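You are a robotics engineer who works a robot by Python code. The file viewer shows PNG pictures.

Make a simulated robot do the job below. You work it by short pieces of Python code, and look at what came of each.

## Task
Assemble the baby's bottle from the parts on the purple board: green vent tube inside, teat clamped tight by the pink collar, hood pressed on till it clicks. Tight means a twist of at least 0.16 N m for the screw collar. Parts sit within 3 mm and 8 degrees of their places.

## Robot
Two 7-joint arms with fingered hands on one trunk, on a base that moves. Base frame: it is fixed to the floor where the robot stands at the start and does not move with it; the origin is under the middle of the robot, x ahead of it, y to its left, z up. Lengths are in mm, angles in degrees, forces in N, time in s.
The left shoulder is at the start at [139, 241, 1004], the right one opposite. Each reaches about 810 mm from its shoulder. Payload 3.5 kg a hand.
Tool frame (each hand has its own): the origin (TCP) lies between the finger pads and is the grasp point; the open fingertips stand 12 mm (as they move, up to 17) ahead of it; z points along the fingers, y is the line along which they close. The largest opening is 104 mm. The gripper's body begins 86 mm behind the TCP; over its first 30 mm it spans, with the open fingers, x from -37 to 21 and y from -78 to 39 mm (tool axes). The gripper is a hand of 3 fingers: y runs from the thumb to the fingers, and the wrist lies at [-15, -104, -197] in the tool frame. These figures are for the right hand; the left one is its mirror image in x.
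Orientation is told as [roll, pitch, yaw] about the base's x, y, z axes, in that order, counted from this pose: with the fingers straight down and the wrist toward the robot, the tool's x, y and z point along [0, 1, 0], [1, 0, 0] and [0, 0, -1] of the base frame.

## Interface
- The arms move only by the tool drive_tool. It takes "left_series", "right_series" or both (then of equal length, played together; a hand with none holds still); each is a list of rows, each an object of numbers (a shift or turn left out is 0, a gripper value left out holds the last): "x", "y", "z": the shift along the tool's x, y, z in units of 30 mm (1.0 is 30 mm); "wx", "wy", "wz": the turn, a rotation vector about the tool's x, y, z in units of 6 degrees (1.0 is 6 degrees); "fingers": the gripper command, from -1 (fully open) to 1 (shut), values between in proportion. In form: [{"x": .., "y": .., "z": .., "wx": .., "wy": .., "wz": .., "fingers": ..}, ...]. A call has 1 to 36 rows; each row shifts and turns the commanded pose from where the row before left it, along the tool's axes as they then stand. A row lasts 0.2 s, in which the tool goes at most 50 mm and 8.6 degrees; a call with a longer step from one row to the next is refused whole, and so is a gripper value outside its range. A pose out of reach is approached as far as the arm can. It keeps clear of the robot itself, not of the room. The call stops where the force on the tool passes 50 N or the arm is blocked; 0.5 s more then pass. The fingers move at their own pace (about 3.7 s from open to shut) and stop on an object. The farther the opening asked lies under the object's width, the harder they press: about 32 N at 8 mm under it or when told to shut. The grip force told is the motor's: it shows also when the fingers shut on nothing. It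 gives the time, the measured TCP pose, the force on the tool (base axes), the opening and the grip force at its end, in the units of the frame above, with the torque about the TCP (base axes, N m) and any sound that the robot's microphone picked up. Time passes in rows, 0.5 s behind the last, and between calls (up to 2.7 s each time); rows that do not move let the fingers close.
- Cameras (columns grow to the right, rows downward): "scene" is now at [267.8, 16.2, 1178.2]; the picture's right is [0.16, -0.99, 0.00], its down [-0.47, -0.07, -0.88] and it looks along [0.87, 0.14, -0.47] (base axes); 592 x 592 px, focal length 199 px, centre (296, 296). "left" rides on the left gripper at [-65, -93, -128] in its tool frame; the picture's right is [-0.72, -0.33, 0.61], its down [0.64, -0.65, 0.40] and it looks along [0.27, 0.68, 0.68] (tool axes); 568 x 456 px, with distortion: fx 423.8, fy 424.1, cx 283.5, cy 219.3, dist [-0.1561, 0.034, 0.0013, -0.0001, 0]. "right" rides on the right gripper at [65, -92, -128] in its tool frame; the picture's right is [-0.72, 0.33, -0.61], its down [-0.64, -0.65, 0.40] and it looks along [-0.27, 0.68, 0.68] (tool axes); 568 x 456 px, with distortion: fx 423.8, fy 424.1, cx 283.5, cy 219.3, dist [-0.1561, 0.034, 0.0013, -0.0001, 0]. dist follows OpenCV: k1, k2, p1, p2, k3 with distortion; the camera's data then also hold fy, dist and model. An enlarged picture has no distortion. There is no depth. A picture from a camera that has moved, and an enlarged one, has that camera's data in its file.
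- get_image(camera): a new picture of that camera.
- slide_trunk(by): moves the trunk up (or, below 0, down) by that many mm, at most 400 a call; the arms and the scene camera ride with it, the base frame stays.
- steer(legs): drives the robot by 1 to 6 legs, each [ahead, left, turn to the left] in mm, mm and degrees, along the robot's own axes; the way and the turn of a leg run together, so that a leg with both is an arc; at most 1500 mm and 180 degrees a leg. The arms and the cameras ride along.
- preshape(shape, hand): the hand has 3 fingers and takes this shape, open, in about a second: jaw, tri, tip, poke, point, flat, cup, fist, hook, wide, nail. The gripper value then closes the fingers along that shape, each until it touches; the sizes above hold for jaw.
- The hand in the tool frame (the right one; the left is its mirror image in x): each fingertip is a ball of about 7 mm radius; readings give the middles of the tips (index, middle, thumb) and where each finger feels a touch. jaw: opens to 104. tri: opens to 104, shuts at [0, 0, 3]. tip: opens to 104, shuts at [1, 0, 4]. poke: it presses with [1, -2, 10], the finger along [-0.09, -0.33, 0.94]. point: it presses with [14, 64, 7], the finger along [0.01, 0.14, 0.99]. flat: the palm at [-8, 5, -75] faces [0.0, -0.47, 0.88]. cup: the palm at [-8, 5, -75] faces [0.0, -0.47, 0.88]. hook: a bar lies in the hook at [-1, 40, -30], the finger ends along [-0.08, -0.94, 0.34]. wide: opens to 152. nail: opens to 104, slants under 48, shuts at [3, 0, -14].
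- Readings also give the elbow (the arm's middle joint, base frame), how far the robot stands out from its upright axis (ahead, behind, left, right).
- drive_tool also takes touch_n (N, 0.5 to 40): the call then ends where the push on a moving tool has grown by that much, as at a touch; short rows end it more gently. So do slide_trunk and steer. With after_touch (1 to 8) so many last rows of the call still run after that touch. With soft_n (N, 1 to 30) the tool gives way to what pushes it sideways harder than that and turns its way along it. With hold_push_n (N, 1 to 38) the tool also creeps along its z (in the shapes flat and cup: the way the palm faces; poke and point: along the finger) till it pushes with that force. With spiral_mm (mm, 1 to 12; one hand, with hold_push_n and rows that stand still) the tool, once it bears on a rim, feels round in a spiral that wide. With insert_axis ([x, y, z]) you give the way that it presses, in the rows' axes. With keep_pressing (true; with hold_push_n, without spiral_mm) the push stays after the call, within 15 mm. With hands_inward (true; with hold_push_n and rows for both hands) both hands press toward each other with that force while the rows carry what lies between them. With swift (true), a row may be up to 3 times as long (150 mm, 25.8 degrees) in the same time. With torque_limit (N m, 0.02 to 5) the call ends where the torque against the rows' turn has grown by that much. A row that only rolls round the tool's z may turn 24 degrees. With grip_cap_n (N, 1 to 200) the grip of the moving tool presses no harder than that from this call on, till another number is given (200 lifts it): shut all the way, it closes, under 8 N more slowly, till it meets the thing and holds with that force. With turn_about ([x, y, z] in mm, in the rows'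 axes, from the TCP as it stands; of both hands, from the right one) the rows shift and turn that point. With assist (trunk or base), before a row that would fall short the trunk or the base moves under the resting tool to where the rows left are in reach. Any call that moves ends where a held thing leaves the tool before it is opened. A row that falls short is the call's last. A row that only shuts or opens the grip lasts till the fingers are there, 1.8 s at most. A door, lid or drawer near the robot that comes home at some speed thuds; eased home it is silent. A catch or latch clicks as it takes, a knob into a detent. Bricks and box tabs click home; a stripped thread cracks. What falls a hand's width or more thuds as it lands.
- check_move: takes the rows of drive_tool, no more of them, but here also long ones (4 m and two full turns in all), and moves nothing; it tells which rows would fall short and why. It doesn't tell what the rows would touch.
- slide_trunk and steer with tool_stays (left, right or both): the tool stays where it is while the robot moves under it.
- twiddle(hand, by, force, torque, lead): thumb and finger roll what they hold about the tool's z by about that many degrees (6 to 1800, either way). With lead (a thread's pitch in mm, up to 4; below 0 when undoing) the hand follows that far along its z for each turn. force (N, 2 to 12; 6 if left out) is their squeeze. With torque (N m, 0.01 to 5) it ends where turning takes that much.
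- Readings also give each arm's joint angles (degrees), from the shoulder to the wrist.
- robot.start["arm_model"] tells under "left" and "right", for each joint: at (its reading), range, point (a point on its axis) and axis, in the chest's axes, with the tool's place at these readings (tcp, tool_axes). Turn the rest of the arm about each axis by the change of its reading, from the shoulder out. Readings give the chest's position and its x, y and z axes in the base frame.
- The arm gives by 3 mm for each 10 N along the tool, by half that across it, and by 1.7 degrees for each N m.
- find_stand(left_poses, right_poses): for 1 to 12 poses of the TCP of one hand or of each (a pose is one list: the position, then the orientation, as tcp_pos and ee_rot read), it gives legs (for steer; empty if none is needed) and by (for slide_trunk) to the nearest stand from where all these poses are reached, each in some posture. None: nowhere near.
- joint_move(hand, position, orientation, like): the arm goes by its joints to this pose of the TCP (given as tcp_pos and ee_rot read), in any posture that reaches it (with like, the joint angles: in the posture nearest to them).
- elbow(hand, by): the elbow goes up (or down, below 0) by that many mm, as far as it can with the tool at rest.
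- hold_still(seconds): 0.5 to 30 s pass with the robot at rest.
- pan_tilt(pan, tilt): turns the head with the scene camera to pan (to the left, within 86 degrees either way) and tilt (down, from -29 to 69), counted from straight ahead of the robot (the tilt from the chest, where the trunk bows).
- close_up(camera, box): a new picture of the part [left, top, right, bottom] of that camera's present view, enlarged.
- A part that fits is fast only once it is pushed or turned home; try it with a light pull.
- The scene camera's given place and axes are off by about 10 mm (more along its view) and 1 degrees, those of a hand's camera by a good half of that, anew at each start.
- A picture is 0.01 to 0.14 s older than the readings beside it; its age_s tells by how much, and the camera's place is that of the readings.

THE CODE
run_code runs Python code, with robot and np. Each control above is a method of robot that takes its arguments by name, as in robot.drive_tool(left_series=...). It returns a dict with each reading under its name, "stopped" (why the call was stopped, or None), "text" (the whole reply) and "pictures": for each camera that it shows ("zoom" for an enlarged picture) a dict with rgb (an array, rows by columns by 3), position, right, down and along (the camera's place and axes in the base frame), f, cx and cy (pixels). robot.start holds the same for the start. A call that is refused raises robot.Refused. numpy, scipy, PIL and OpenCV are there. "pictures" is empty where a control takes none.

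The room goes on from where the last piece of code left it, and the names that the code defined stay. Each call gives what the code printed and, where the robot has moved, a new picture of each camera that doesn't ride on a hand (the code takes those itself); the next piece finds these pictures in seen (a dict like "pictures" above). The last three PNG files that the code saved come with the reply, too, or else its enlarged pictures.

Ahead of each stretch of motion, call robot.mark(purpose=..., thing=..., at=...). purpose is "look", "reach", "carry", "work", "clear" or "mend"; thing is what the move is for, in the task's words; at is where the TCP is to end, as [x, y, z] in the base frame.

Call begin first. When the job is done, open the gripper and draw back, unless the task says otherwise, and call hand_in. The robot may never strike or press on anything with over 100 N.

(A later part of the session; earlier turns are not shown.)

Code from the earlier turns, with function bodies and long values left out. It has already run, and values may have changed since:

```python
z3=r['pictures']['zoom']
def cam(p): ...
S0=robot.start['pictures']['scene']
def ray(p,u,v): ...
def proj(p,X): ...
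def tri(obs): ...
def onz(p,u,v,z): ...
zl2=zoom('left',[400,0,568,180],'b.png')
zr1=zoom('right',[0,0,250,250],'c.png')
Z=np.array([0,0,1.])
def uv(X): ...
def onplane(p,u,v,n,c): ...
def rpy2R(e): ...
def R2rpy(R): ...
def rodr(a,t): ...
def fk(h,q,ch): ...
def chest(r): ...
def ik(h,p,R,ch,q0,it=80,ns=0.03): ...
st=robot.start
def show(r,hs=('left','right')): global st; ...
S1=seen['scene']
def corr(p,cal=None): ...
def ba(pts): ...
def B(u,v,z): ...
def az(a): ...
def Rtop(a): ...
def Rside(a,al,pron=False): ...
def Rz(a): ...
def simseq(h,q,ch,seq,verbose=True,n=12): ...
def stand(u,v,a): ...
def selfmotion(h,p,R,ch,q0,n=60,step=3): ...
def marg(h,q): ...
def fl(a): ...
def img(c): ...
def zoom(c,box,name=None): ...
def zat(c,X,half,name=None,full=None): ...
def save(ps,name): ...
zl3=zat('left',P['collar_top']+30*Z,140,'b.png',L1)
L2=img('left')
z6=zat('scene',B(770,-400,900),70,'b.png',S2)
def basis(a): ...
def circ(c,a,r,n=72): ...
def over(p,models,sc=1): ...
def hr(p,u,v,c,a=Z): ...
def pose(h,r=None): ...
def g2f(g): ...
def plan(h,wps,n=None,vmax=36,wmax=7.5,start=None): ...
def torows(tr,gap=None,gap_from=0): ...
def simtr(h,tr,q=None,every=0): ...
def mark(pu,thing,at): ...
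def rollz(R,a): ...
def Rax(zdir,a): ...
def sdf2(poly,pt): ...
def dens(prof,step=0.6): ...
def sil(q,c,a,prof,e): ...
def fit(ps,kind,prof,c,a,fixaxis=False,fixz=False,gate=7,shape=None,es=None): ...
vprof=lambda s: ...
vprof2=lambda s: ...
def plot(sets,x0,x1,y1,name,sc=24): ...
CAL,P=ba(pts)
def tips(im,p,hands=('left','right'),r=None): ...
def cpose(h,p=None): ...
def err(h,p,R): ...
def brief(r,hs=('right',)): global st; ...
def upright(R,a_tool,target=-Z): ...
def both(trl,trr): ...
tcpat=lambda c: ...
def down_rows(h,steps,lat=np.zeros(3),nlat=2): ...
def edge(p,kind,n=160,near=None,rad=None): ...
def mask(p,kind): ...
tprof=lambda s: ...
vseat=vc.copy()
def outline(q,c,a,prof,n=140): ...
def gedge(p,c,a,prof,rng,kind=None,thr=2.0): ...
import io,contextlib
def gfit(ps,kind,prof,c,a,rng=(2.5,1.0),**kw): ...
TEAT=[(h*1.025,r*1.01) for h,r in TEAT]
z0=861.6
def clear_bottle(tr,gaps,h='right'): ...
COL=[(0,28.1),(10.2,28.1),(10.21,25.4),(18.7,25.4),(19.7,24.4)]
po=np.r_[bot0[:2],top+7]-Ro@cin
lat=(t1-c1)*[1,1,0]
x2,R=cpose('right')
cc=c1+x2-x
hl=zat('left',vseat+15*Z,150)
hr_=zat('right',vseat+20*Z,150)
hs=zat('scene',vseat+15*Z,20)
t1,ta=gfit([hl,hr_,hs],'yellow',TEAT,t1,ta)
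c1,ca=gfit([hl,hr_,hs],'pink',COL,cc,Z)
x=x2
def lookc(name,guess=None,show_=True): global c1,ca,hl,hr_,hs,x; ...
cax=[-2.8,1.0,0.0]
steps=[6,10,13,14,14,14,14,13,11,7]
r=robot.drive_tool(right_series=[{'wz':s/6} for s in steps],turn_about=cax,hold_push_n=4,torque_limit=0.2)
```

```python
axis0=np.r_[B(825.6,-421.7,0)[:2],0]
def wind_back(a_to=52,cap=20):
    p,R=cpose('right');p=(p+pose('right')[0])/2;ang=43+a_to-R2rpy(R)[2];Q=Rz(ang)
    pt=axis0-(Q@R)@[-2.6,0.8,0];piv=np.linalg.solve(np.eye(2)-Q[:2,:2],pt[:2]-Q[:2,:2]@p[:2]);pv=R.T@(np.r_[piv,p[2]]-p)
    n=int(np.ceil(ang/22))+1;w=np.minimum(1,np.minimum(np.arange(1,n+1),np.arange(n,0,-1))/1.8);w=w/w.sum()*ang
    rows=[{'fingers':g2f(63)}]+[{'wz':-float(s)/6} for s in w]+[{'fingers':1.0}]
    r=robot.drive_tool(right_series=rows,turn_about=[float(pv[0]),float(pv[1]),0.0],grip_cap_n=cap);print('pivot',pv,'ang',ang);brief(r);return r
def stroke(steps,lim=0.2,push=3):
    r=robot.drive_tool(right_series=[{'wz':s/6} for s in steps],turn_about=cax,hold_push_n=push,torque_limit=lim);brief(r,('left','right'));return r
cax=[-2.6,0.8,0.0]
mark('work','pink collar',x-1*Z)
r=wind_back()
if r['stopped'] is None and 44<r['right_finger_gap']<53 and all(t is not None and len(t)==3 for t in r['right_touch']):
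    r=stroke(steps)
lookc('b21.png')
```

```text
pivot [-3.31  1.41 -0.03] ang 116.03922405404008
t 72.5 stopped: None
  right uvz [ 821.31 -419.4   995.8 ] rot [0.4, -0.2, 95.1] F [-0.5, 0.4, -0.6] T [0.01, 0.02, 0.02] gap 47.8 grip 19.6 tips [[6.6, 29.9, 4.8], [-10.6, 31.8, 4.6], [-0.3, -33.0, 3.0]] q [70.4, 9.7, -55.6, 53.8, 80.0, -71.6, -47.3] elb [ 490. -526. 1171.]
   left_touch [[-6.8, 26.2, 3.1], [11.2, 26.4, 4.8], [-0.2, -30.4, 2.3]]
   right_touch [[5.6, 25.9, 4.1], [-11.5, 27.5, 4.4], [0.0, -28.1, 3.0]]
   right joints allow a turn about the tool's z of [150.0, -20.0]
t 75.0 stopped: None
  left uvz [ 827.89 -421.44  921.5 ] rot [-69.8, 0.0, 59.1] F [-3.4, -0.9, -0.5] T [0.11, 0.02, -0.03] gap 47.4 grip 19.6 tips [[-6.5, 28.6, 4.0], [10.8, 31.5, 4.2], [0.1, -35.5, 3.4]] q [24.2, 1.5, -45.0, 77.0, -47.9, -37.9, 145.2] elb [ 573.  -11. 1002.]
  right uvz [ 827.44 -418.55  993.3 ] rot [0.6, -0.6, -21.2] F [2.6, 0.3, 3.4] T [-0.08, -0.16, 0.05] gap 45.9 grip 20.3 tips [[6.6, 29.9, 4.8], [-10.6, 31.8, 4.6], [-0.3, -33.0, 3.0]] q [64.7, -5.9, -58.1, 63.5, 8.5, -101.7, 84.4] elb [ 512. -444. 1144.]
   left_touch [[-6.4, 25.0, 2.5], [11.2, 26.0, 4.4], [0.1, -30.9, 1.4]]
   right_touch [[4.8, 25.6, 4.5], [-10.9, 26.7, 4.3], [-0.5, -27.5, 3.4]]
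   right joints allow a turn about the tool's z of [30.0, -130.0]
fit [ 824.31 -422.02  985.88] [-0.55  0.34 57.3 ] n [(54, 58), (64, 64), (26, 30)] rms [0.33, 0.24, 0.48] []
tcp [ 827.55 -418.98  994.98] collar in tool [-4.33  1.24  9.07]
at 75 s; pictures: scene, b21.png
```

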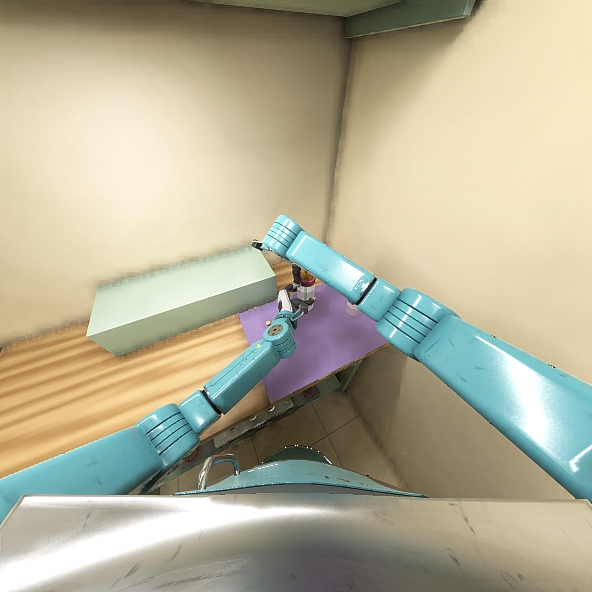

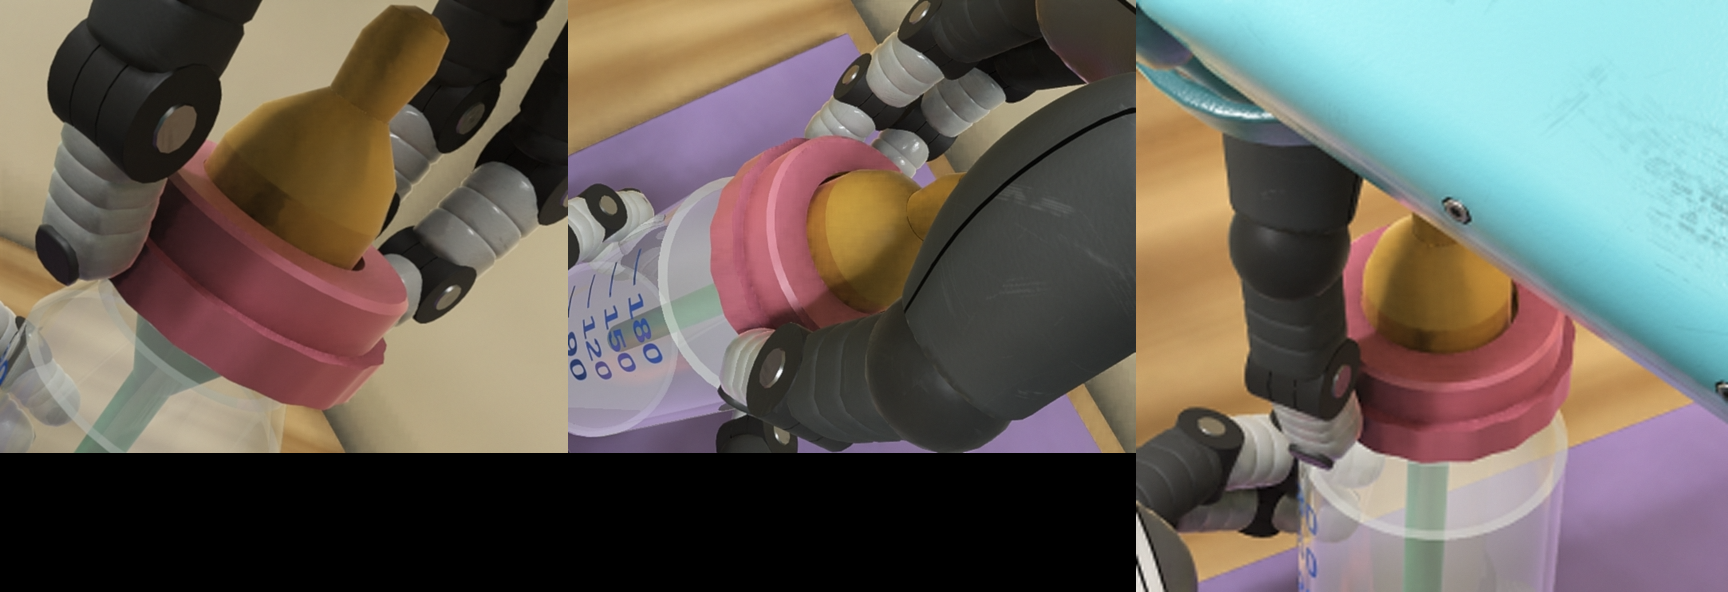

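```python
def comp(s):
    return [(h+s[0],r) for h,r in COL]+[(COL[-1][0]+s[0]+.01,15.3)]+TEAT[3:]
def depth(ps,t,s):
    a=Z
    for g in (2.5,1.2,0.8):
        es=[np.vstack([gedge(p,t,a,comp([s]),g,'pink'),gedge(p,t,a,comp([s]),g,'yellow')]) for p in ps]
        with contextlib.redirect_stdout(io.StringIO()) as f: t,a,sp=fit(ps,None,None,t,a,es=es,gate=g+.5,shape=(comp,[s]))
        s=sp[0]
    print(f.getvalue().strip());return t,a,s
tt,aa,sd=depth([hl,hr_],B(824.5,-422,994),-9.5)
save([over(p,[(tt,aa,comp([sd]))]) for p in (hl,hr_,hs)],'a22.png')
```

```text
fit [ 824.17 -420.99  996.9 ] [-0.69  2.42 57.24] n [(111, 111), (73, 73)] rms [0.31, 0.4] [-10.42]
at 75 s; pictures: a22.png
```

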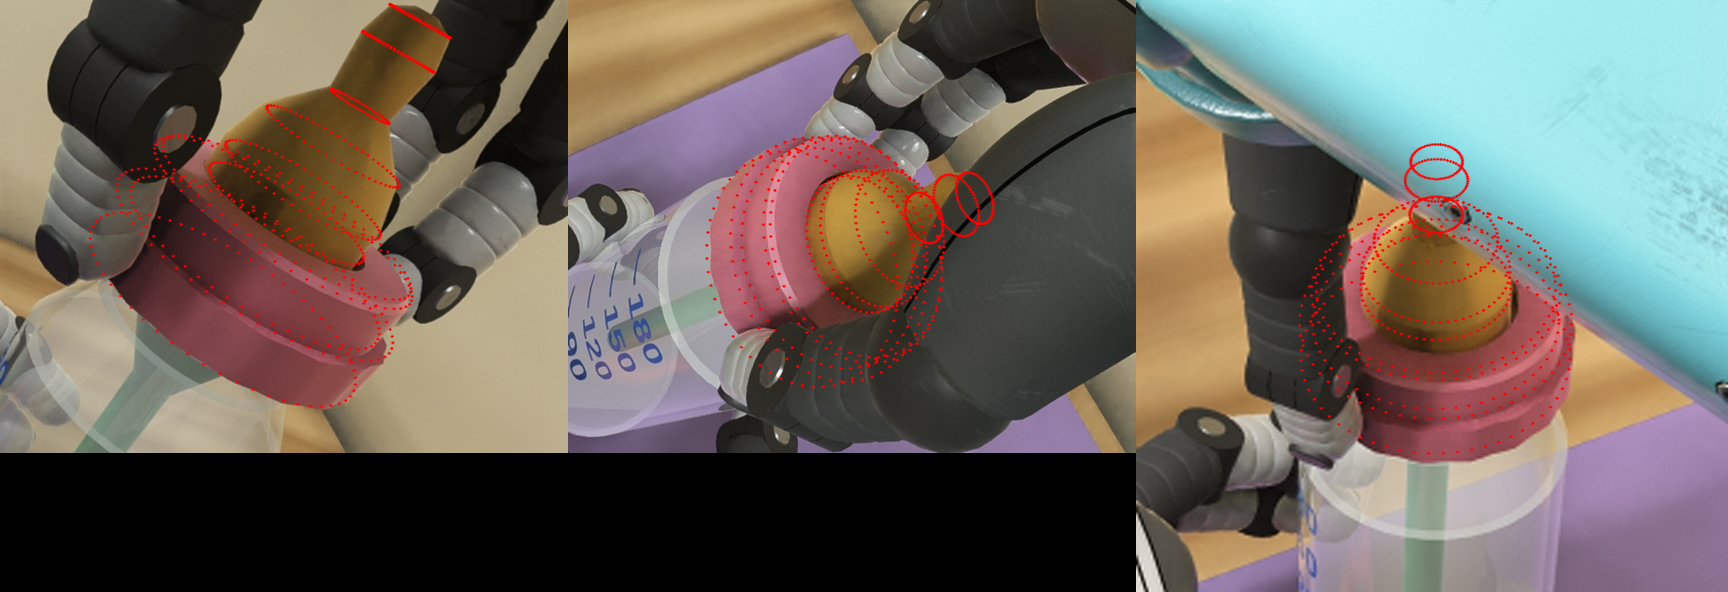

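```python
def wind_back(zt,a_to=52,cap=20):
    p,R=cpose('right');p=(p+pose('right')[0]+fk('right',st['right_joint angles'],chest(st))[0])/3;ang=43+a_to-R2rpy(R)[2];Q=Rz(ang)
    pt=axis0-(Q@R)@[-2.6,0.8,0];piv=np.linalg.solve(np.eye(2)-Q[:2,:2],pt[:2]-Q[:2,:2]@p[:2]);pv=R.T@(np.r_[piv,p[2]]-p)
    n=int(np.ceil((ang-16)/22));dz=float(p[2]-zt)
    rows=[{'fingers':g2f(63)},{'wz':-8/6}]+[{'wz':-(ang-16)/n/6} for s in range(n)]+[{'wz':-8/6,'z':dz/30},{'fingers':1.0}]
    r=robot.drive_tool(right_series=rows,turn_about=[float(pv[0]),float(pv[1]),0.0],grip_cap_n=cap);print('pivot',pv,'ang',ang,'dz',dz);brief(r);return r
def lookd(name):
    global hl,hr_,hs,tt,aa,sd
    hl=zat('left',vseat+5*Z,160);hr_=zat('right',vseat+10*Z,150);hs=zat('scene',vseat+5*Z,20)
    tt,aa,sd=depth([hl,hr_,hs],axis0+994.2*Z,sd);save([hl,hr_,hs],name)
def gripped(r): return r['stopped'] is None and 44<r['right_finger_gap']<53 and len(r['right_touch'])==3
axis0=B(825.3,-421.9,0)
mark('work','pink collar',axis0+993*Z)
r=wind_back(994.8)
lookd('b23.png')
if gripped(r): r=stroke(steps)
```

```text
pivot [-2.73  1.56 -0.01] ang 116.15483401363866 dz -0.44649308488828865
t 79.9 stopped: None
  right uvz [ 820.97 -419.91  992.7 ] rot [0.2, 0.0, 95.1] F [0.0, 0.8, 0.6] T [0.0, -0.01, -0.04] gap 48.3 grip 20.3 tips [[6.6, 31.0, 4.1], [-11.0, 32.9, 4.3], [0.6, -32.3, 2.4]] q [71.0, 10.3, -57.9, 53.8, 81.7, -70.4, -47.2] elb [ 493. -528. 1173.]
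   left_touch [[-6.1, 24.7, 3.4], [10.9, 26.1, 4.8], [-0.1, -30.9, 1.7]]
   right_touch [[4.5, 27.2, 3.8], [-11.6, 27.7, 3.8], [0.8, -26.9, 3.7]]
   right joints allow a turn about the tool's z of [150.0, -20.0]
fit [ 823.81 -421.04  995.13] [ 0.58  1.47 57.28] n [(139, 139), (72, 72), (133, 133)] rms [0.32, 0.35, 0.41] [-9.92]
t 82.4 stopped: None
  left uvz [ 828.25 -423.55  922.4 ] rot [-69.8, 0.0, 59.1] F [-2.4, -1.5, -0.5] T [0.06, 0.01, -0.04] gap 47.4 grip 20.7 tips [[-6.5, 28.6, 4.0], [10.8, 31.5, 4.2], [-1.0, -35.7, 3.4]] q [24.3, 1.5, -45.0, 76.9, -47.9, -37.9, 145.1] elb [ 574.  -11. 1004.]
  right uvz [ 827.08 -422.46  991.7 ] rot [0.1, -0.1, -20.9] F [1.9, 1.5, 2.1] T [-0.03, -0.14, 0.06] gap 46.0 grip 20.1 tips [[6.6, 31.0, 4.1], [-10.9, 31.1, 4.4], [0.6, -32.3, 2.4]] q [65.7, -5.1, -60.1, 63.0, 11.2, -101.3, 85.2] elb [ 516. -448. 1148.]
   left_touch [[-6.1, 24.1, 3.1], [11.6, 25.5, 3.9], [-0.3, -30.4, 2.0]]
   right_touch [[5.0, 27.5, 3.7], [-9.2, 27.9, 3.8], [0.3, -26.6, 2.8]]
   right joints allow a turn about the tool's z of [30.0, -130.0]
at 82 s; pictures: scene, b23.png
```

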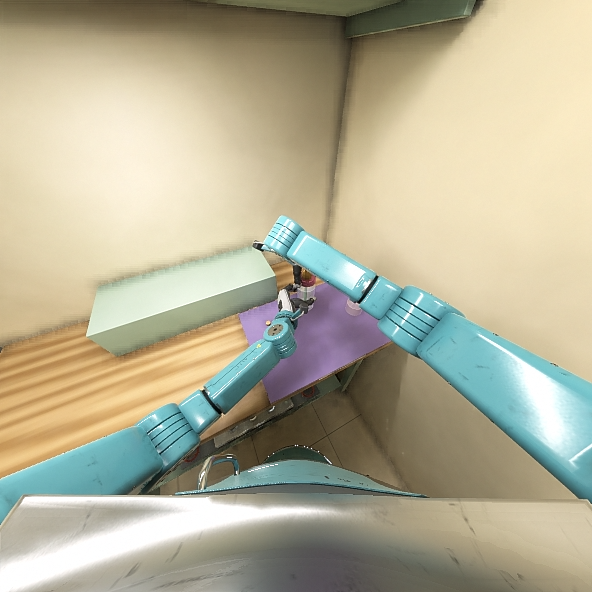

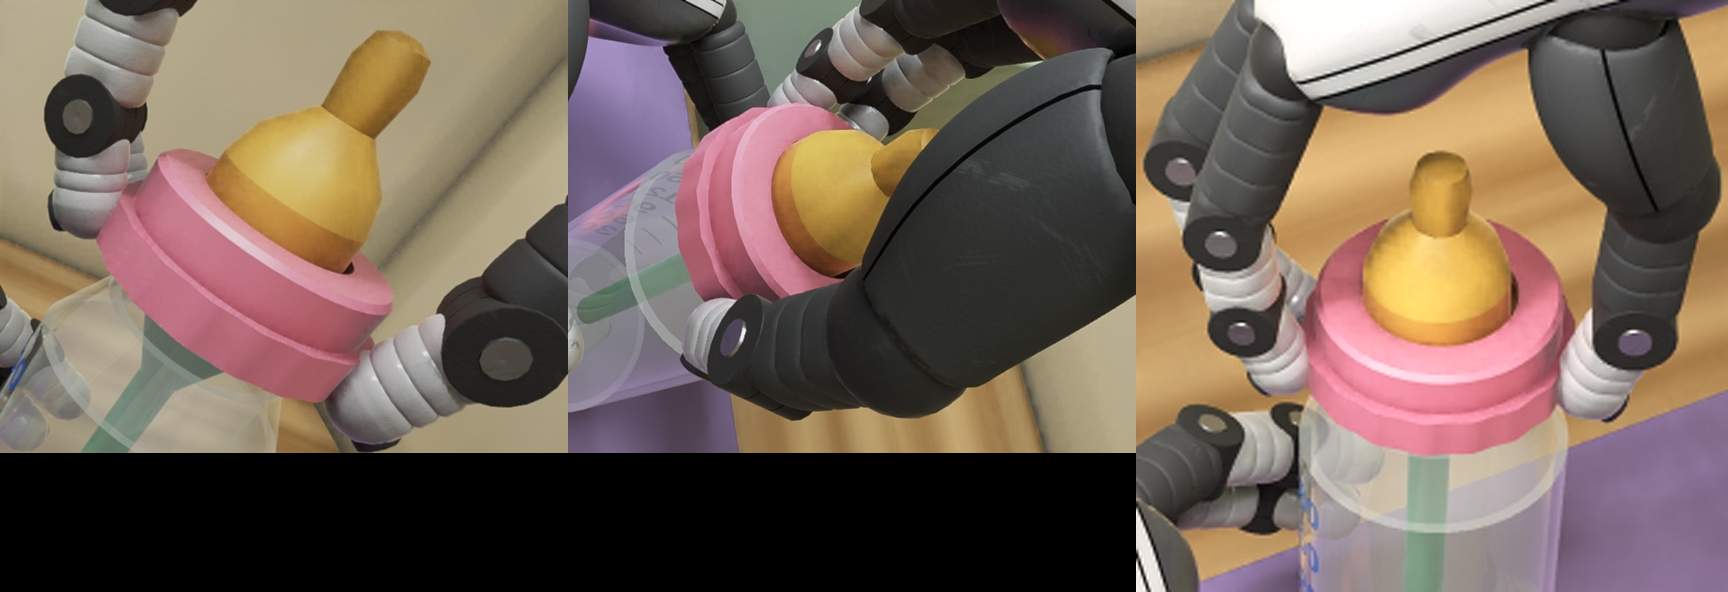

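```python
sd-=1.2
axis0=B(825.8,-421.9,0)
mark('work','pink collar',axis0+992*Z)
r=wind_back(994.5)
lookd('b24.png')
if gripped(r): r=stroke(steps)
```

```text
pivot [-2.3   0.1  -0.01] ang 115.81659022351141 dz -3.018421041473971
t 86.7 stopped: None
  right uvz [ 821.61 -419.96  992.8 ] rot [0.1, -0.2, 95.0] F [-0.3, 0.1, -0.6] T [-0.01, 0.03, -0.02] gap 47.0 grip 20.4 tips [[6.6, 31.0, 4.1], [-11.8, 31.2, 3.3], [-0.2, -33.0, 2.8]] q [71.6, 10.6, -59.4, 53.7, 83.1, -69.4, -47.0] elb [ 493. -531. 1178.]
   left_touch [[-5.5, 24.9, 3.0], [10.7, 26.0, 3.9], [0.8, -30.5, 1.3]]
   right_touch [[4.8, 27.5, 3.6], [-10.8, 26.7, 4.6], [-1.4, -28.4, 2.8]]
   right joints allow a turn about the tool's z of [150.0, -20.0]
fit [ 824.33 -421.47  995.24] [ 0.38  1.35 57.28] n [(136, 136), (75, 75), (136, 136)] rms [0.33, 0.26, 0.43] [-10.92]
t 89.2 stopped: None
  left uvz [ 828.05 -424.05  921.9 ] rot [-69.6, 0.0, 59.0] F [-2.0, -0.3, -0.4] T [0.07, 0.04, -0.04] gap 47.4 grip 20.0 tips [[-6.5, 28.6, 4.0], [10.8, 31.5, 4.2], [-1.0, -35.7, 3.4]] q [24.3, 1.5, -45.0, 76.9, -47.7, -37.9, 145.1] elb [ 573.  -12. 1003.]
  right uvz [ 826.53 -420.85  990.4 ] rot [0.6, -0.2, -21.1] F [2.2, 0.3, 3.4] T [0.01, -0.08, 0.02] gap 46.3 grip 20.5 tips [[6.6, 31.0, 4.1], [-10.1, 32.0, 4.3], [-0.2, -33.0, 2.8]] q [66.6, -4.5, -61.9, 63.2, 13.2, -100.7, 86.7] elb [ 516. -450. 1151.]
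   left_touch [[-5.9, 25.0, 2.9], [11.2, 26.0, 4.0], [0.3, -31.0, 1.6]]
   right_touch [[4.7, 27.1, 4.0], [-9.1, 26.3, 4.0], [-0.8, -28.7, 3.6]]
   right joints allow a turn about the tool's z of [30.0, -130.0]
at 89 s; pictures: scene, b24.png
```

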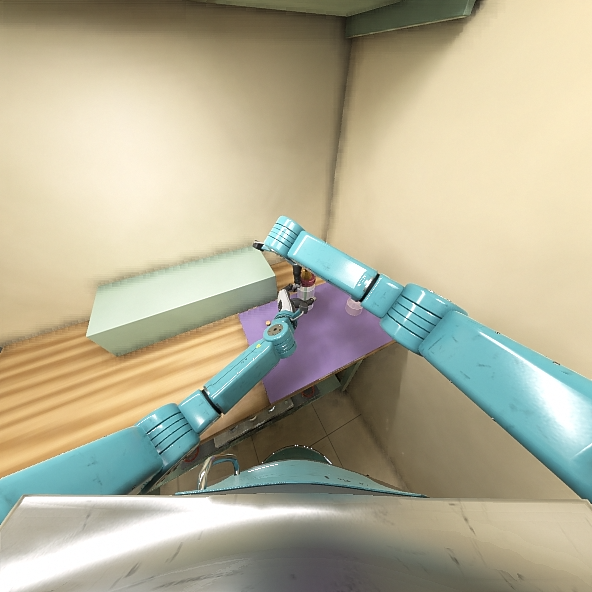

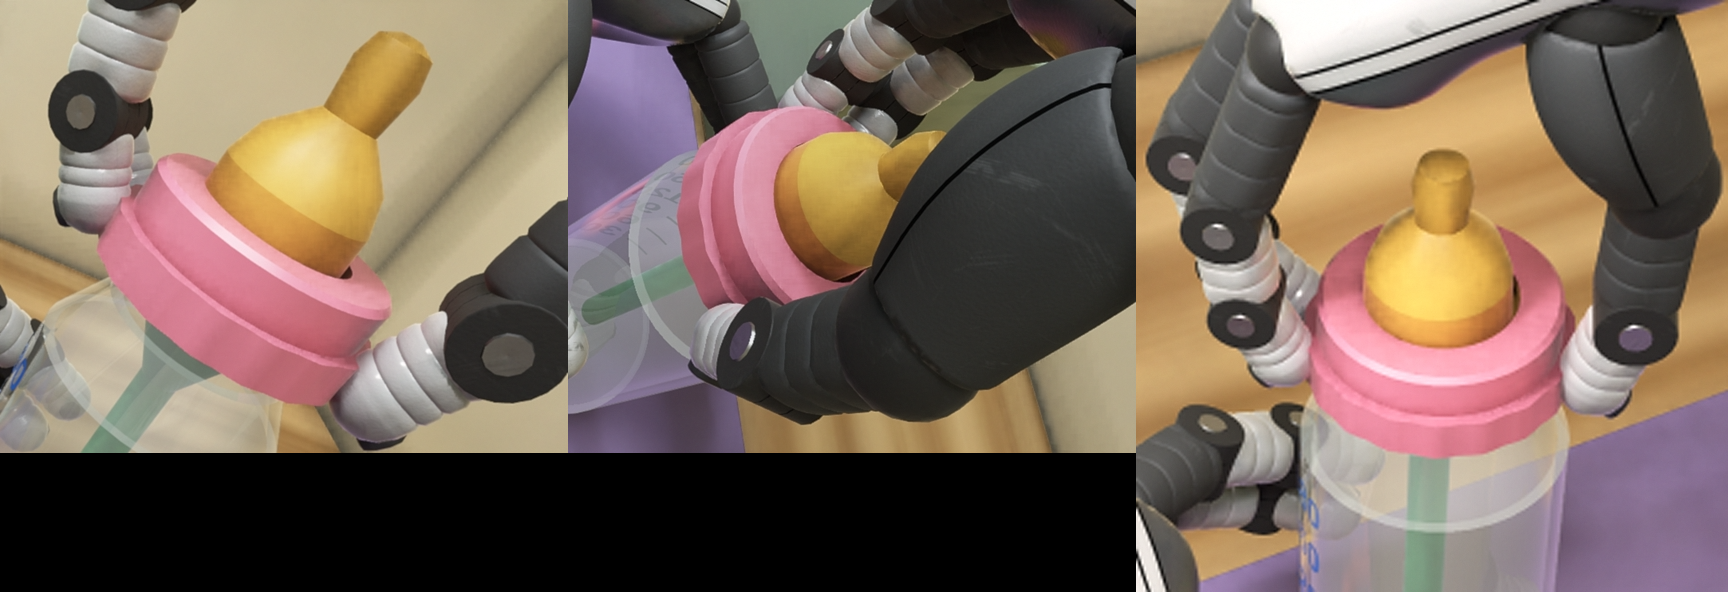

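```python
for k in range(2):
    sd-=1.0
    mark('work','pink collar',axis0+(994.3+sd+9)*Z)
    r=wind_back(994.3+sd+11.7)
    lookd(f'b25_{k}.png')
    if not gripped(r): break
    r=stroke(steps if sd>-12.3 else [5,8]+[9.8]*10+[5])
    if r['stopped'] or abs(r['right_ft_torque'][2])>0.12: break
```

```text
pivot [-2.46  0.44 -0.03] ang 115.9350102187278 dz -3.307286993401931
t 93.6 stopped: None
  right uvz [ 822.41 -420.43  991.3 ] rot [0.4, 0.0, 94.9] F [-0.2, 0.0, -0.6] T [0.01, 0.0, -0.05] gap 46.9 grip 20.2 tips [[6.9, 30.4, 3.8], [-10.1, 32.0, 4.3], [0.8, -32.3, 2.7]] q [72.5, 10.8, -61.7, 53.3, 85.0, -68.4, -46.9] elb [ 492. -532. 1178.]
   left_touch [[-6.4, 25.5, 3.4], [10.4, 26.3, 4.3], [-0.4, -31.9, 1.6]]
   right_touch [[5.8, 27.3, 3.6], [-9.2, 26.4, 3.5], [-1.3, -27.6, 2.9]]
   right joints allow a turn about the tool's z of [150.0, -20.0]
fit [ 825.13 -421.02  995.18] [ 0.94  1.71 57.27] n [(145, 145), (76, 76), (135, 135)] rms [0.37, 0.31, 0.4] [-12.43]
t 96.1 stopped: stopped in row 10 (right hand): the torque grew by the amount asked; the commanded pose is now the measured one
  left uvz [ 828.14 -424.68  922.1 ] rot [-69.7, 0.1, 58.5] F [-1.2, -0.1, -0.8] T [-0.02, 0.06, -0.1] gap 46.4 grip 21.0 tips [[-6.5, 28.6, 4.0], [9.5, 30.4, 4.6], [0.5, -34.9, 2.7]] q [24.4, 1.8, -45.1, 77.0, -47.1, -37.5, 144.8] elb [ 576.  -10. 1004.]
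  right uvz [ 825.63 -419.46  991.  ] rot [0.6, -0.4, 18.5] F [0.7, 0.2, 1.1] T [-0.01, -0.08, 0.12] gap 46.4 grip 20.3 tips [[6.7, 30.7, 4.6], [-10.8, 31.8, 4.0], [-0.6, -33.0, 3.6]] q [66.2, 10.8, -66.3, 80.3, 27.9, -80.4, 58.0] elb [ 482. -528. 1148.]
   left_touch [[-4.9, 25.6, 4.0], [10.3, 26.9, 4.7], [1.2, -29.9, 2.1]]
   right_touch [[6.0, 25.3, 4.4], [-10.3, 26.9, 4.5], [-1.4, -27.6, 3.3]]
   right joints allow a turn about the tool's z of [70.0, -90.0]
   stopped in row 10 (right hand) the torque grew by the amount asked; the commanded pose is now the measured one
at 96 s; pictures: scene, b25_0.png
```

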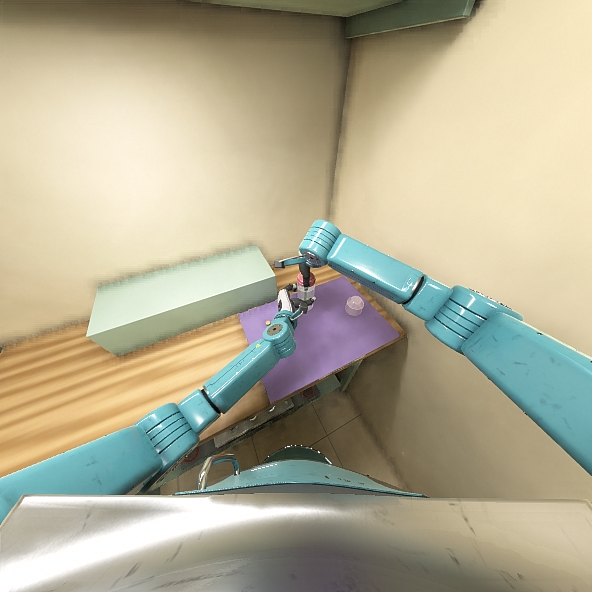

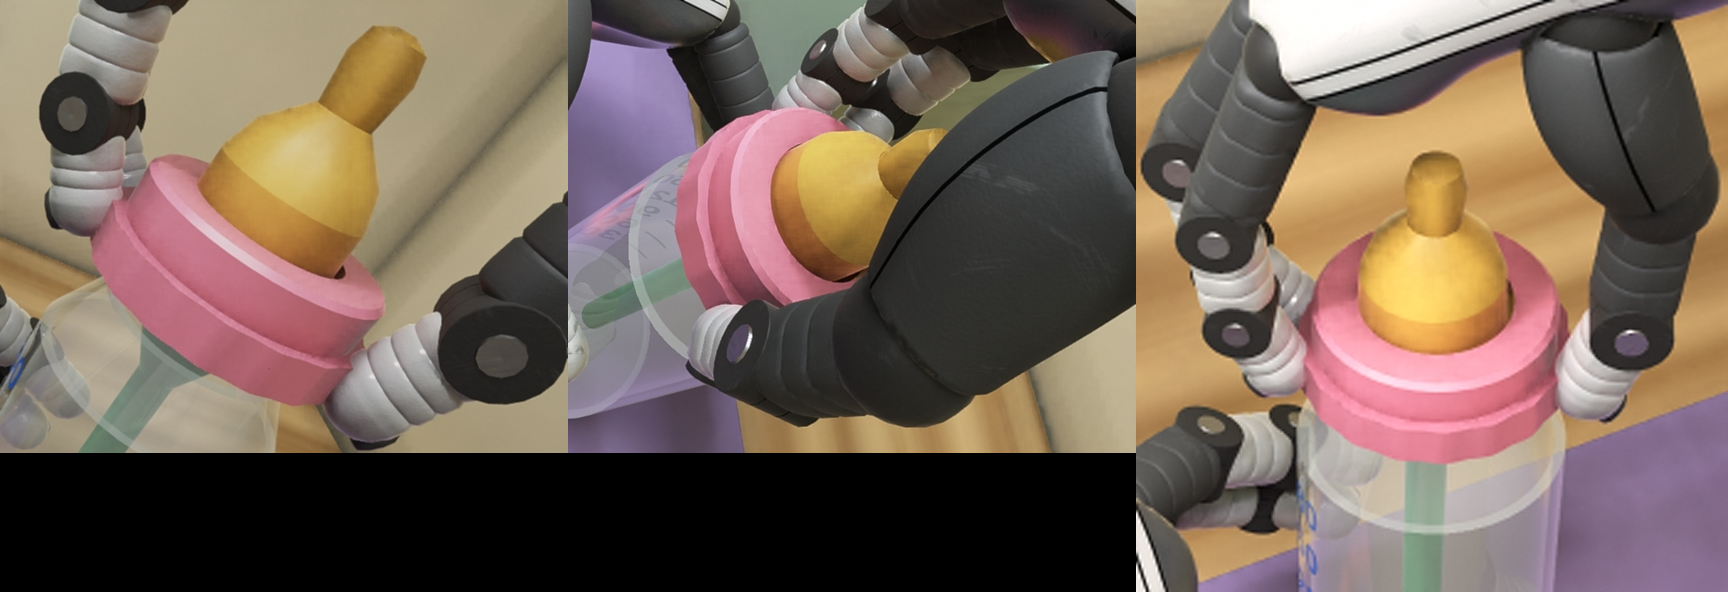

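```python
mark('work','pink collar',pose('right')[0])
r=robot.drive_tool(right_series=[{'wz':1/6},{'wz':1/6},{},{}],turn_about=cax,torque_limit=0.17);brief(r,('left','right'))
print(r['text'][-400:])
lookd('b26.png')
```

```text
t 97.2 stopped: None
  left uvz [ 827.87 -424.83  921.9 ] rot [-69.7, 0.1, 58.5] F [-0.8, 0.6, -0.3] T [-0.04, 0.06, -0.26] gap 46.4 grip 19.9 tips [[-5.7, 29.6, 4.4], [9.5, 30.4, 4.6], [0.5, -34.7, 2.8]] q [24.4, 1.8, -45.1, 77.0, -47.0, -37.4, 144.7] elb [ 576.  -10. 1004.]
  right uvz [ 827.26 -419.62  989.9 ] rot [0.4, -0.2, 16.6] F [0.8, -0.5, 0.8] T [0.05, -0.11, 0.24] gap 46.4 grip 20.2 tips [[6.7, 30.7, 4.6], [-10.8, 31.8, 4.0], [-0.2, -33.0, 3.3]] q [66.3, 9.9, -66.2, 79.6, 27.0, -81.7, 59.6] elb [ 485. -518. 1150.]
   left_mean force [-0.73, 0.78, 0.06]
   left_touch [[-5.1, 26.2, 3.4], [9.1, 25.7, 5.1], [0.2, -30.0, 2.4]]
   right_mean force [1.11, -0.48, 1.65]
   right_touch [[6.3, 26.2, 4.0], [-10.0, 26.9, 4.3], [-2.5, -28.0, 2.3]]
   right joints allow a turn about the tool's z of [70.0, -90.0]
.0, -81.7, 59.6]
right_elbow: [708.0, -48.5, 1150.1]
right joints allow a turn about the tool's z of: [70.0, -90.0]
trunk travel left (down, up): [-375.0, 379.0]
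robot x, y, heading: [329.4, 117.2, 16.3]
stands out: [646.0, 240.0, 307.0, 338.0]
chest position: [352.9, 123.9, 1281.5]
chest axes: [[0.9576, 0.2781, -0.0753], [-0.2789, 0.9603, 0.0], [0.0723, 0.021, 0.9972]]
head pan, tilt: [0.0, 48.0]
fit [ 825.3  -422.14  996.51] [-0.17  1.18 57.29] n [(64, 64), (48, 48), (97, 97)] rms [0.35, 0.36, 0.28] [-15.75]
at 97 s; pictures: scene, b26.png
```

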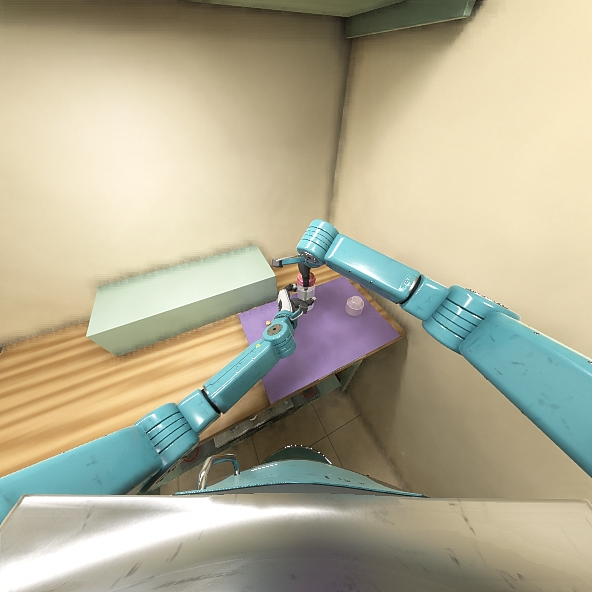

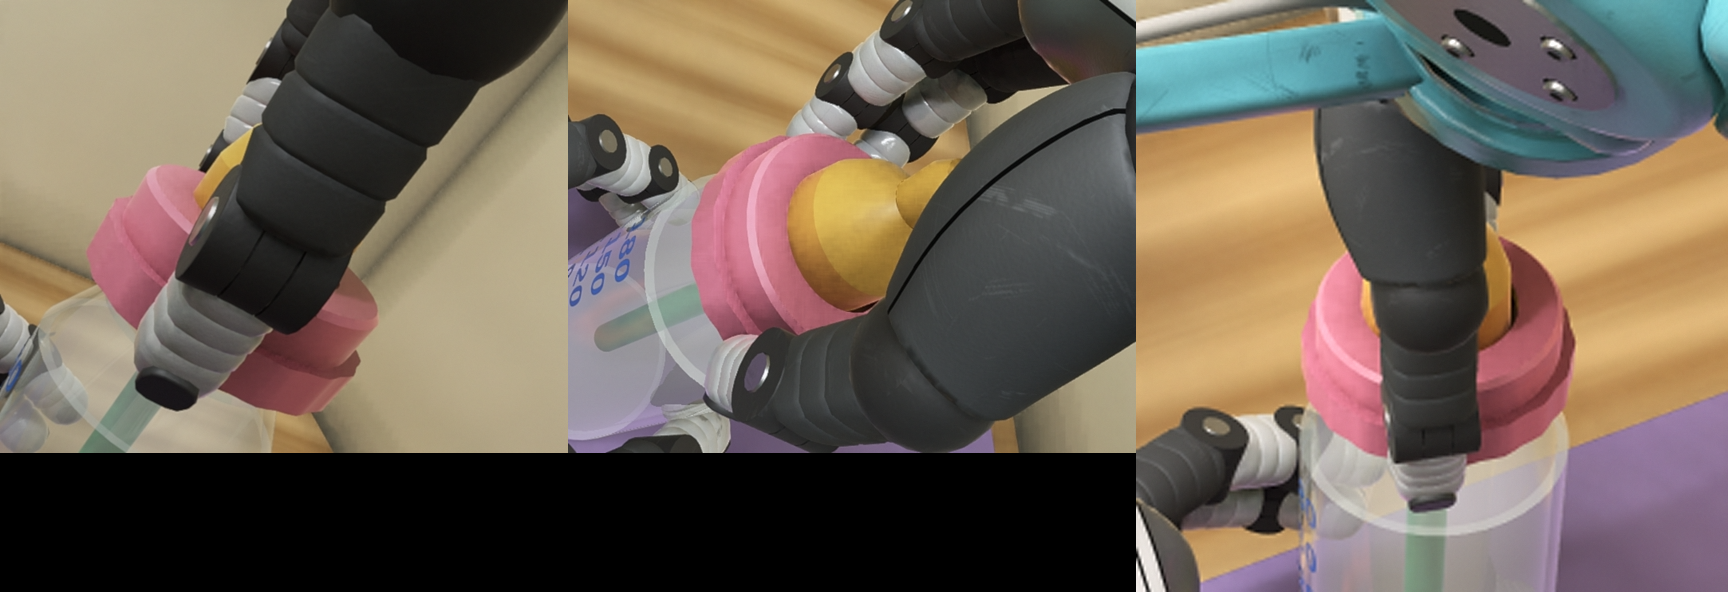

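```python
hood0=np.r_[P['hood_top'][:2],z0]
HOOD=[(0,27.5),(33,27.5),(53.5,14)]
hs2=zat('scene',hood0+25*Z,16);Lf=img('left');Rf=img('right')
print(proj(corr(Lf),hood0+25*Z),proj(corr(Rf),hood0+25*Z))
def crop(p,X,half,sc,models):
    im=over(p,models,sc);u,v=((proj(corr(p),X)[0]+.5)*sc).astype(int);h=int(half*sc);return im[max(0,v-h):v+h,max(0,u-h):u+h]
M=[(hood0,Z,HOOD)]
save([over(hs2,M),crop(zl3,hood0+25*Z,65,4,M),crop(L2,hood0+25*Z,50,5,M),crop(zl2,hood0+25*Z,70,4,M)],'a27.png')
save([hs2,crop(zl3,hood0+25*Z,65,4,[]),crop(z3,hood0+25*Z,80,3.5,[])],'b27.png')
```

```text
[[552.75 583.61]] [[355.94 498.82]]
at 97 s; pictures: b27.png
```

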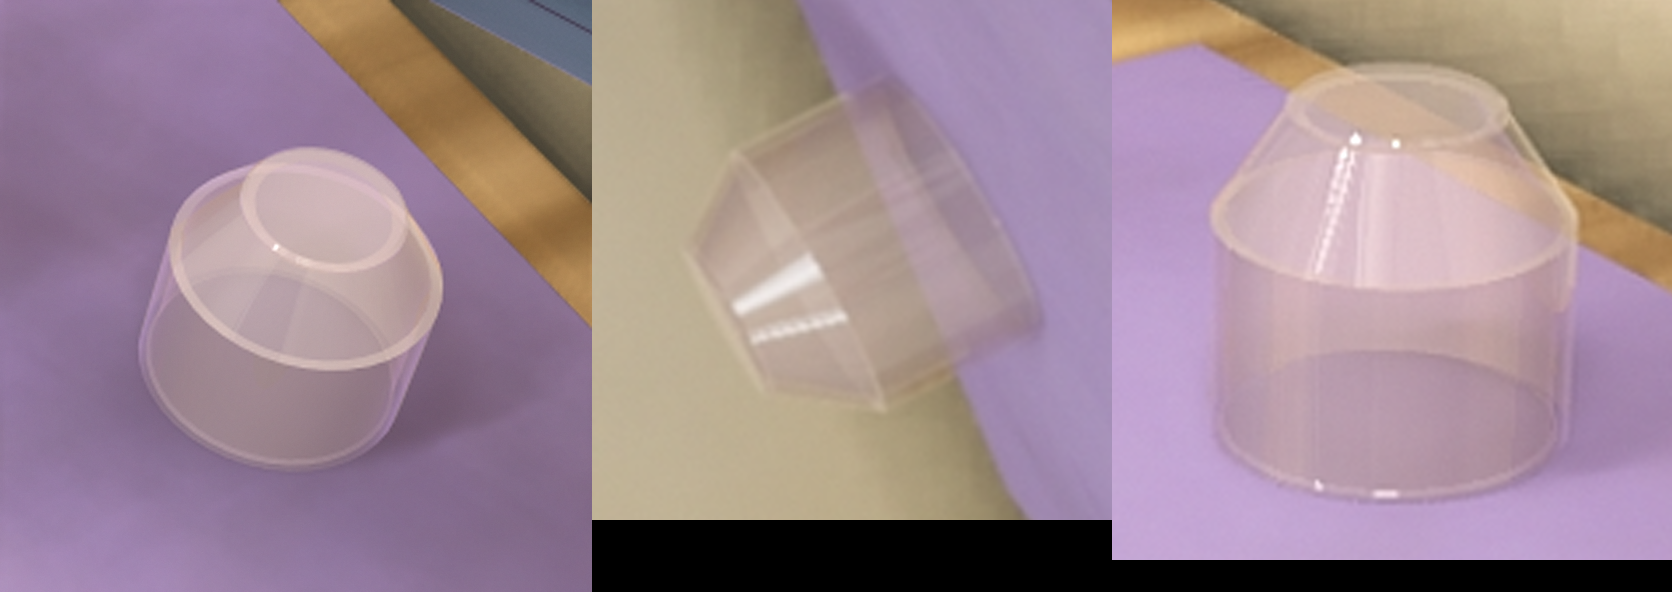

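```python
hprof=lambda s:[(0,s[0]),(s[1],s[0]),(s[2],s[3])]
ims=[hs2,zl3,z3,zl2,zr1,z6];sp=[27.5,34,53.5,15.5];hc=hood0.copy()
for g in (2.5,1.2):
    hc,_,sp=fit(ims,None,None,hc,Z,fixaxis=True,gate=g+.5,shape=(hprof,sp),es=[gedge(p,hc,Z,hprof(sp),g,thr=1.0) for p in ims])
HOOD=hprof(sp);M=[(hc,Z,HOOD)]
save([over(hs2,M),crop(zl3,hood0+25*Z,65,4,M),crop(zl2,hood0+25*Z,70,4,M)],'a28.png')
hood0=np.r_[hc[:2],z0]
xr,Rr=cpose('right')
for ya in(-26,-45,-60,-75):
    Rh_=Rtop(ya);phd=hood0-Rh_@[-2.4,0.5,30]
    tr=plan('right',[(xr-45*Rr[:,0]+5*Z,Rr),(phd+50*Z,Rh_),(phd,Rh_)],vmax=24,start=(xr,Rr));print(ya);simtr('right',tr)
W=[uv(tri([(corr(S0),283,256),(corr(S1),254,213),(corr(img('scene')),325,246)])[0]),uv(P['bench_far_r']),uv(P['bench_near_r'])]
print(W);print([uv(onz(corr(S1),*px,0)) for px in [(303,338),(361,390),(430,455)]])
```

```text
fit [ 733.41 -565.33  860.74] [ 0.02  0.01 57.3 ] n [(106, 146), (85, 155), (111, 142), (109, 144), (144, 202), (104, 154)] rms [0.35, 0.37, 0.31, 0.26, 0.31, 0.41] [28.08 35.56 54.91 15.67]
fit [ 733.37 -565.29  860.74] [ 0.02  0.01 57.3 ] n [(130, 149), (157, 158), (141, 145), (147, 147), (205, 205), (154, 157)] rms [0.33, 0.34, 0.3, 0.28, 0.24, 0.36] [28.06 35.72 54.95 15.72]
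-26
sim right: rows 12 err 0.0 minv -612 minz 1089 marg 33 q [ 52.  35. -64.  89.  28. -63.  53.] elb [ 364. -601. 1114.]
-45
sim right: rows 12 err 0.0 minv -598 minz 1089 marg 31 q [ 52.  30. -64.  87.  20. -76.  72.] elb [ 384. -584. 1106.]
-60
sim right: rows 12 err 0.0 minv -584 minz 1089 marg 22 q [ 53.  25. -64.  83.  16. -86.  84.] elb [ 404. -566. 1102.]
-75
sim right: rows 13 err 0.0 minv -571 minz 1089 marg 14 q [ 54.  19. -62.  77.  14. -95.  94.] elb [ 426. -546. 1101.]
[array([1129.99, -696.29,  844.68]), array([1099.2 , -676.03,  847.12]), array([ 582.78, -669.69,  847.18])]
[array([ 657.61, -676.03,    0.  ]), array([ 111.82, -688.98,    0.  ]), array([-347.85, -685.9 ,    0.  ])]
at 97 s; pictures: a28.png
```

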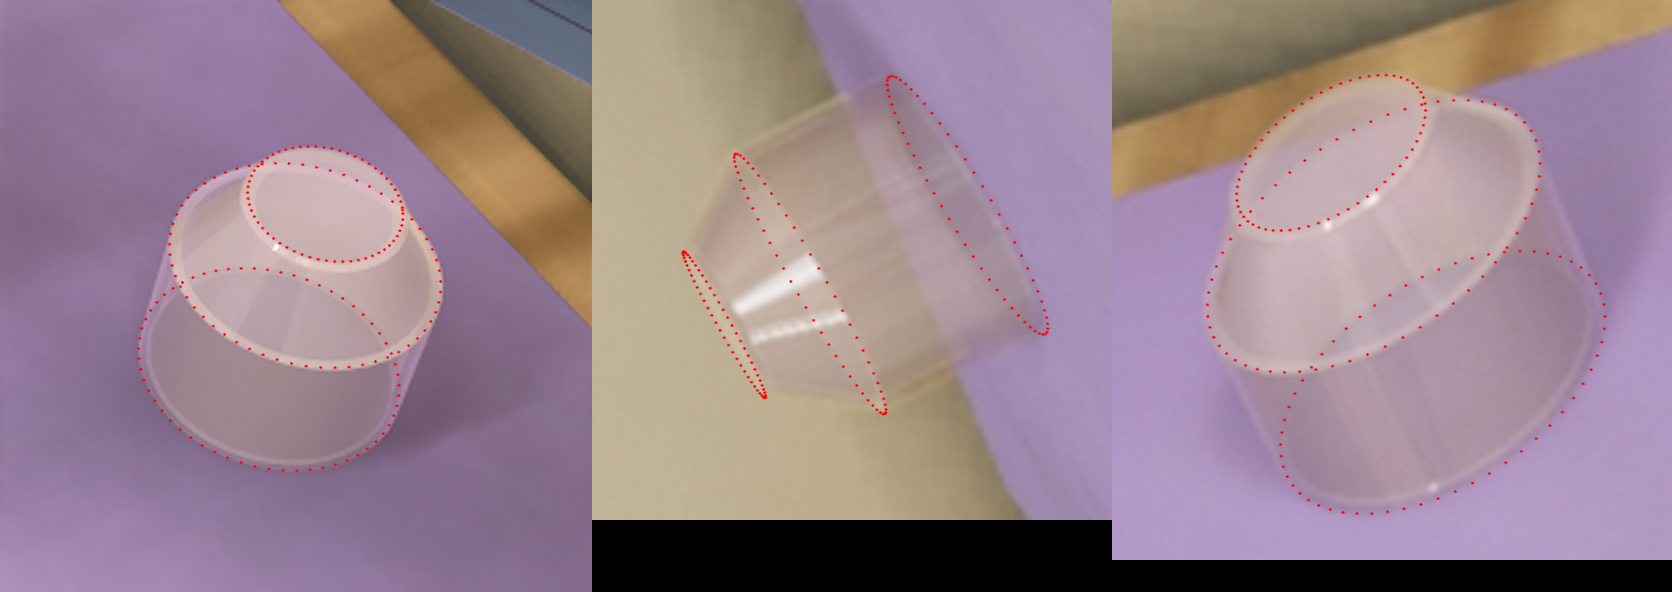

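```python
bot0=np.r_[axis0[:2],z0]
Rh_=Rtop(-61);phd=hood0-Rh_@[-2.4,0.5,31]
w1=xr-45*Rr[:,0]+2*Z
tr=plan('right',[(w1,Rtop(-42)),(phd+42*Z+(xr-phd)*[.08,.08,0],Rh_),(phd+25*Z,Rh_),(phd,Rh_)],vmax=20,start=(xr,Rr));simtr('right',tr,every=2)
gaps=np.minimum(78,68+11*np.arange(len(tr)))
print(clear_bottle(tr,gaps))
for (p,R),g in zip(tr,gaps):
    cm=p+R@[68,-98,-134];t=[p+R@[6,g/2+7,4],p+R@[-11,g/2+7,4],p+R@[0,-g/2-7,3]]
    print(np.round(uv(p)),'cam',np.round(uv(cm)),round(np.linalg.norm((cm-bot0)[:2])),'tip-collar',round(min(np.linalg.norm((x-bot0)[:2]) for x in t)-36),'tip-hood',round(min(float(sdf2(HOOD,np.array([x[2]-z0,np.linalg.norm((x-hood0)[:2])]))) for x in t)-9))
rows=[{'fingers':g2f(68)}]+torows(tr,gap=78)
print(robot.check_move(right_series=rows)['text'])
```

```text
0 [ 66.  10. -66.  80.  27. -82.  60.] tcp [ 825. -419.  992.] elb [ 482. -521. 1149.] wr [ 724. -386. 1189.]
2 [ 66.  11. -65.  81.  25. -87.  65.] tcp [ 816. -440.  993.] elb [ 478. -526. 1147.] wr [ 720. -394. 1191.]
4 [ 65.  14. -64.  84.  23. -92.  72.] tcp [ 797. -472.  992.] elb [ 467. -537. 1143.] wr [ 712. -410. 1189.]
6 [ 62.  18. -63.  86.  22. -94.  76.] tcp [ 777. -502.  979.] elb [ 449. -552. 1135.] wr [ 698. -432. 1176.]
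8 [ 59.  22. -63.  87.  20. -94.  80.] tcp [ 757. -531.  956.] elb [ 430. -563. 1124.] wr [ 686. -452. 1153.]
10 [ 56.  24. -62.  87.  18. -93.  83.] tcp [ 740. -556.  931.] elb [ 414. -569. 1115.] wr [ 676. -472. 1128.]
12 [ 54.  25. -63.  84.  17. -88.  84.] tcp [ 735. -564.  901.] elb [ 406. -568. 1105.] wr [ 671. -480. 1098.]
sim right: rows 13 err 0.0 minv -571 minz 1090 marg 21 q [ 53.  25. -64.  83.  16. -87.  84.] elb [ 405. -566. 1103.]
[ 11.  16.  19.  24.  34.  44.  55.  67.  81.  91. 101. 110. 108. 106.]
[ 825. -419.  992.] cam [ 767. -315. 1126.] 122 tip-collar 4 tip-hood 161
[ 822. -426.  993.] cam [ 769. -319. 1127.] 117 tip-collar 9 tip-hood 155
[ 816. -440.  993.] cam [ 773. -328. 1128.] 108 tip-collar 13 tip-hood 140
[ 807. -456.  994.] cam [ 777. -341. 1128.] 94 tip-collar 18 tip-hood 121
[ 797. -472.  992.] cam [ 775. -355. 1126.] 84 tip-collar 28 tip-hood 105
[ 787. -487.  987.] cam [ 771. -369. 1121.] 76 tip-collar 41 tip-hood 87
[ 777. -502.  979.] cam [ 766. -384. 1113.] 71 tip-collar 54 tip-hood 69
[ 767. -517.  968.] cam [ 762. -398. 1102.] 68 tip-collar 68 tip-hood 51
[ 757. -531.  956.] cam [ 759. -411. 1090.] 68 tip-collar 82 tip-hood 35
[ 748. -543.  944.] cam [ 756. -424. 1078.] 70 tip-collar 94 tip-hood 23
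[ 740. -556.  931.] cam [ 752. -437. 1065.] 75 tip-collar 107 tip-hood 18
[ 735. -564.  915.] cam [ 747. -445. 1049.] 82 tip-collar 116 tip-hood 14
[ 735. -564.  901.] cam [ 747. -445. 1035.] 82 tip-collar 116 tip-hood 9
[ 735. -564.  893.] cam [ 747. -445. 1027.] 82 tip-collar 116 tip-hood 9
every row is in reach
right fingertips at the last pose, as now bent (base frame): [[952.0, 87.0, 887.0], [948.0, 70.0, 887.0], [890.0, 99.0, 888.0]]
at 97 s; pictures: scene
```

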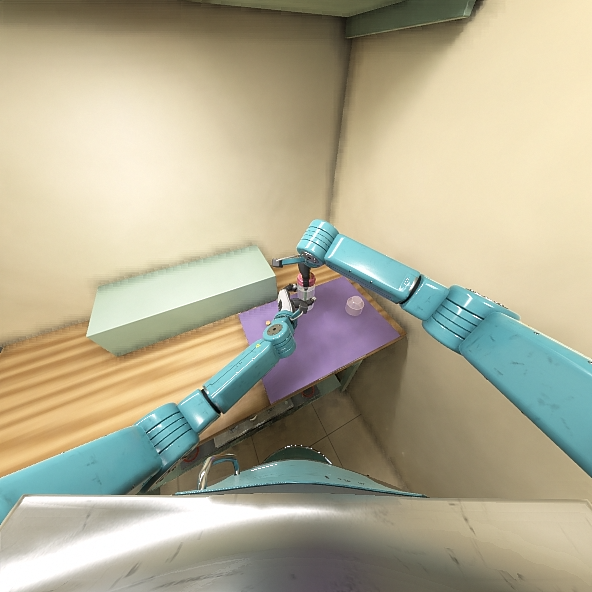

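```python
mark('reach','hood',phd)
r=robot.drive_tool(right_series=rows);brief(r,('left','right'));err('right',phd,Rh_)
hl=zat('left',vseat+5*Z,160);hs=zat('scene',vseat+5*Z,20);hh=zat('right',hood0+25*Z,160)
tt,aa,sd=depth([hl,hs],axis0+994.5*Z,-13.5)
h2,_=gfit([hh],None,HOOD,hc,Z,fixaxis=True,fixz=True)
x,R=cpose('right');print(R.T@(h2-x),R.T@(hc-x),R.T@(hc-pose('right')[0]))
save([hl,hs,tips(over(hh,[(h2,Z,HOOD)]),hh)],'a29.png')
```

```text
t 101.2 stopped: None
  left uvz [ 827.42 -424.14  922.8 ] rot [-69.7, 0.1, 58.7] F [0.9, -0.5, 0.9] T [0.0, 0.03, 0.0] gap 46.9 grip 19.5 tips [[-5.9, 28.8, 4.4], [11.3, 31.3, 3.7], [0.5, -34.7, 2.8]] q [24.4, 1.5, -45.0, 76.9, -47.4, -37.7, 144.9] elb [ 572.  -10. 1002.]
  right uvz [ 735.79 -563.9   890.5 ] rot [-0.1, -0.1, -18.2] F [1.1, -0.1, 0.3] T [0.0, 0.0, 0.03] gap 79.0 grip 0.0 tips [[6.6, 45.8, 3.9], [-10.6, 45.9, 4.0], [0.4, -47.8, 3.1]] q [53.5, 24.5, -64.0, 83.0, 16.2, -87.1, 84.6] elb [ 406. -565. 1102.]
   left_touch [[-5.0, 26.1, 3.6], [10.5, 25.0, 4.4], [-0.5, -29.9, 1.9]]
   right joints allow a turn about the tool's z of [70.0, -130.0]
right pose error [-1.38  0.29 -0.57] [-0.16  0.11 -0.18] reading [ 0.55  0.23 -2.1 ]
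fit [ 826.25 -421.61  994.72] [ 1.18  3.45 57.18] n [(129, 129), (136, 140)] rms [0.3, 0.38] [-14.03]
fit [ 734.47 -567.39  860.74] [ 0.01 -0.   57.3 ] n [(103, 110)] rms [0.32] []
[-2.19  4.31 31.29] [-2.14  1.94 31.3 ] [-2.69  0.08 29.77]
at 101 s; pictures: scene, a29.png
```

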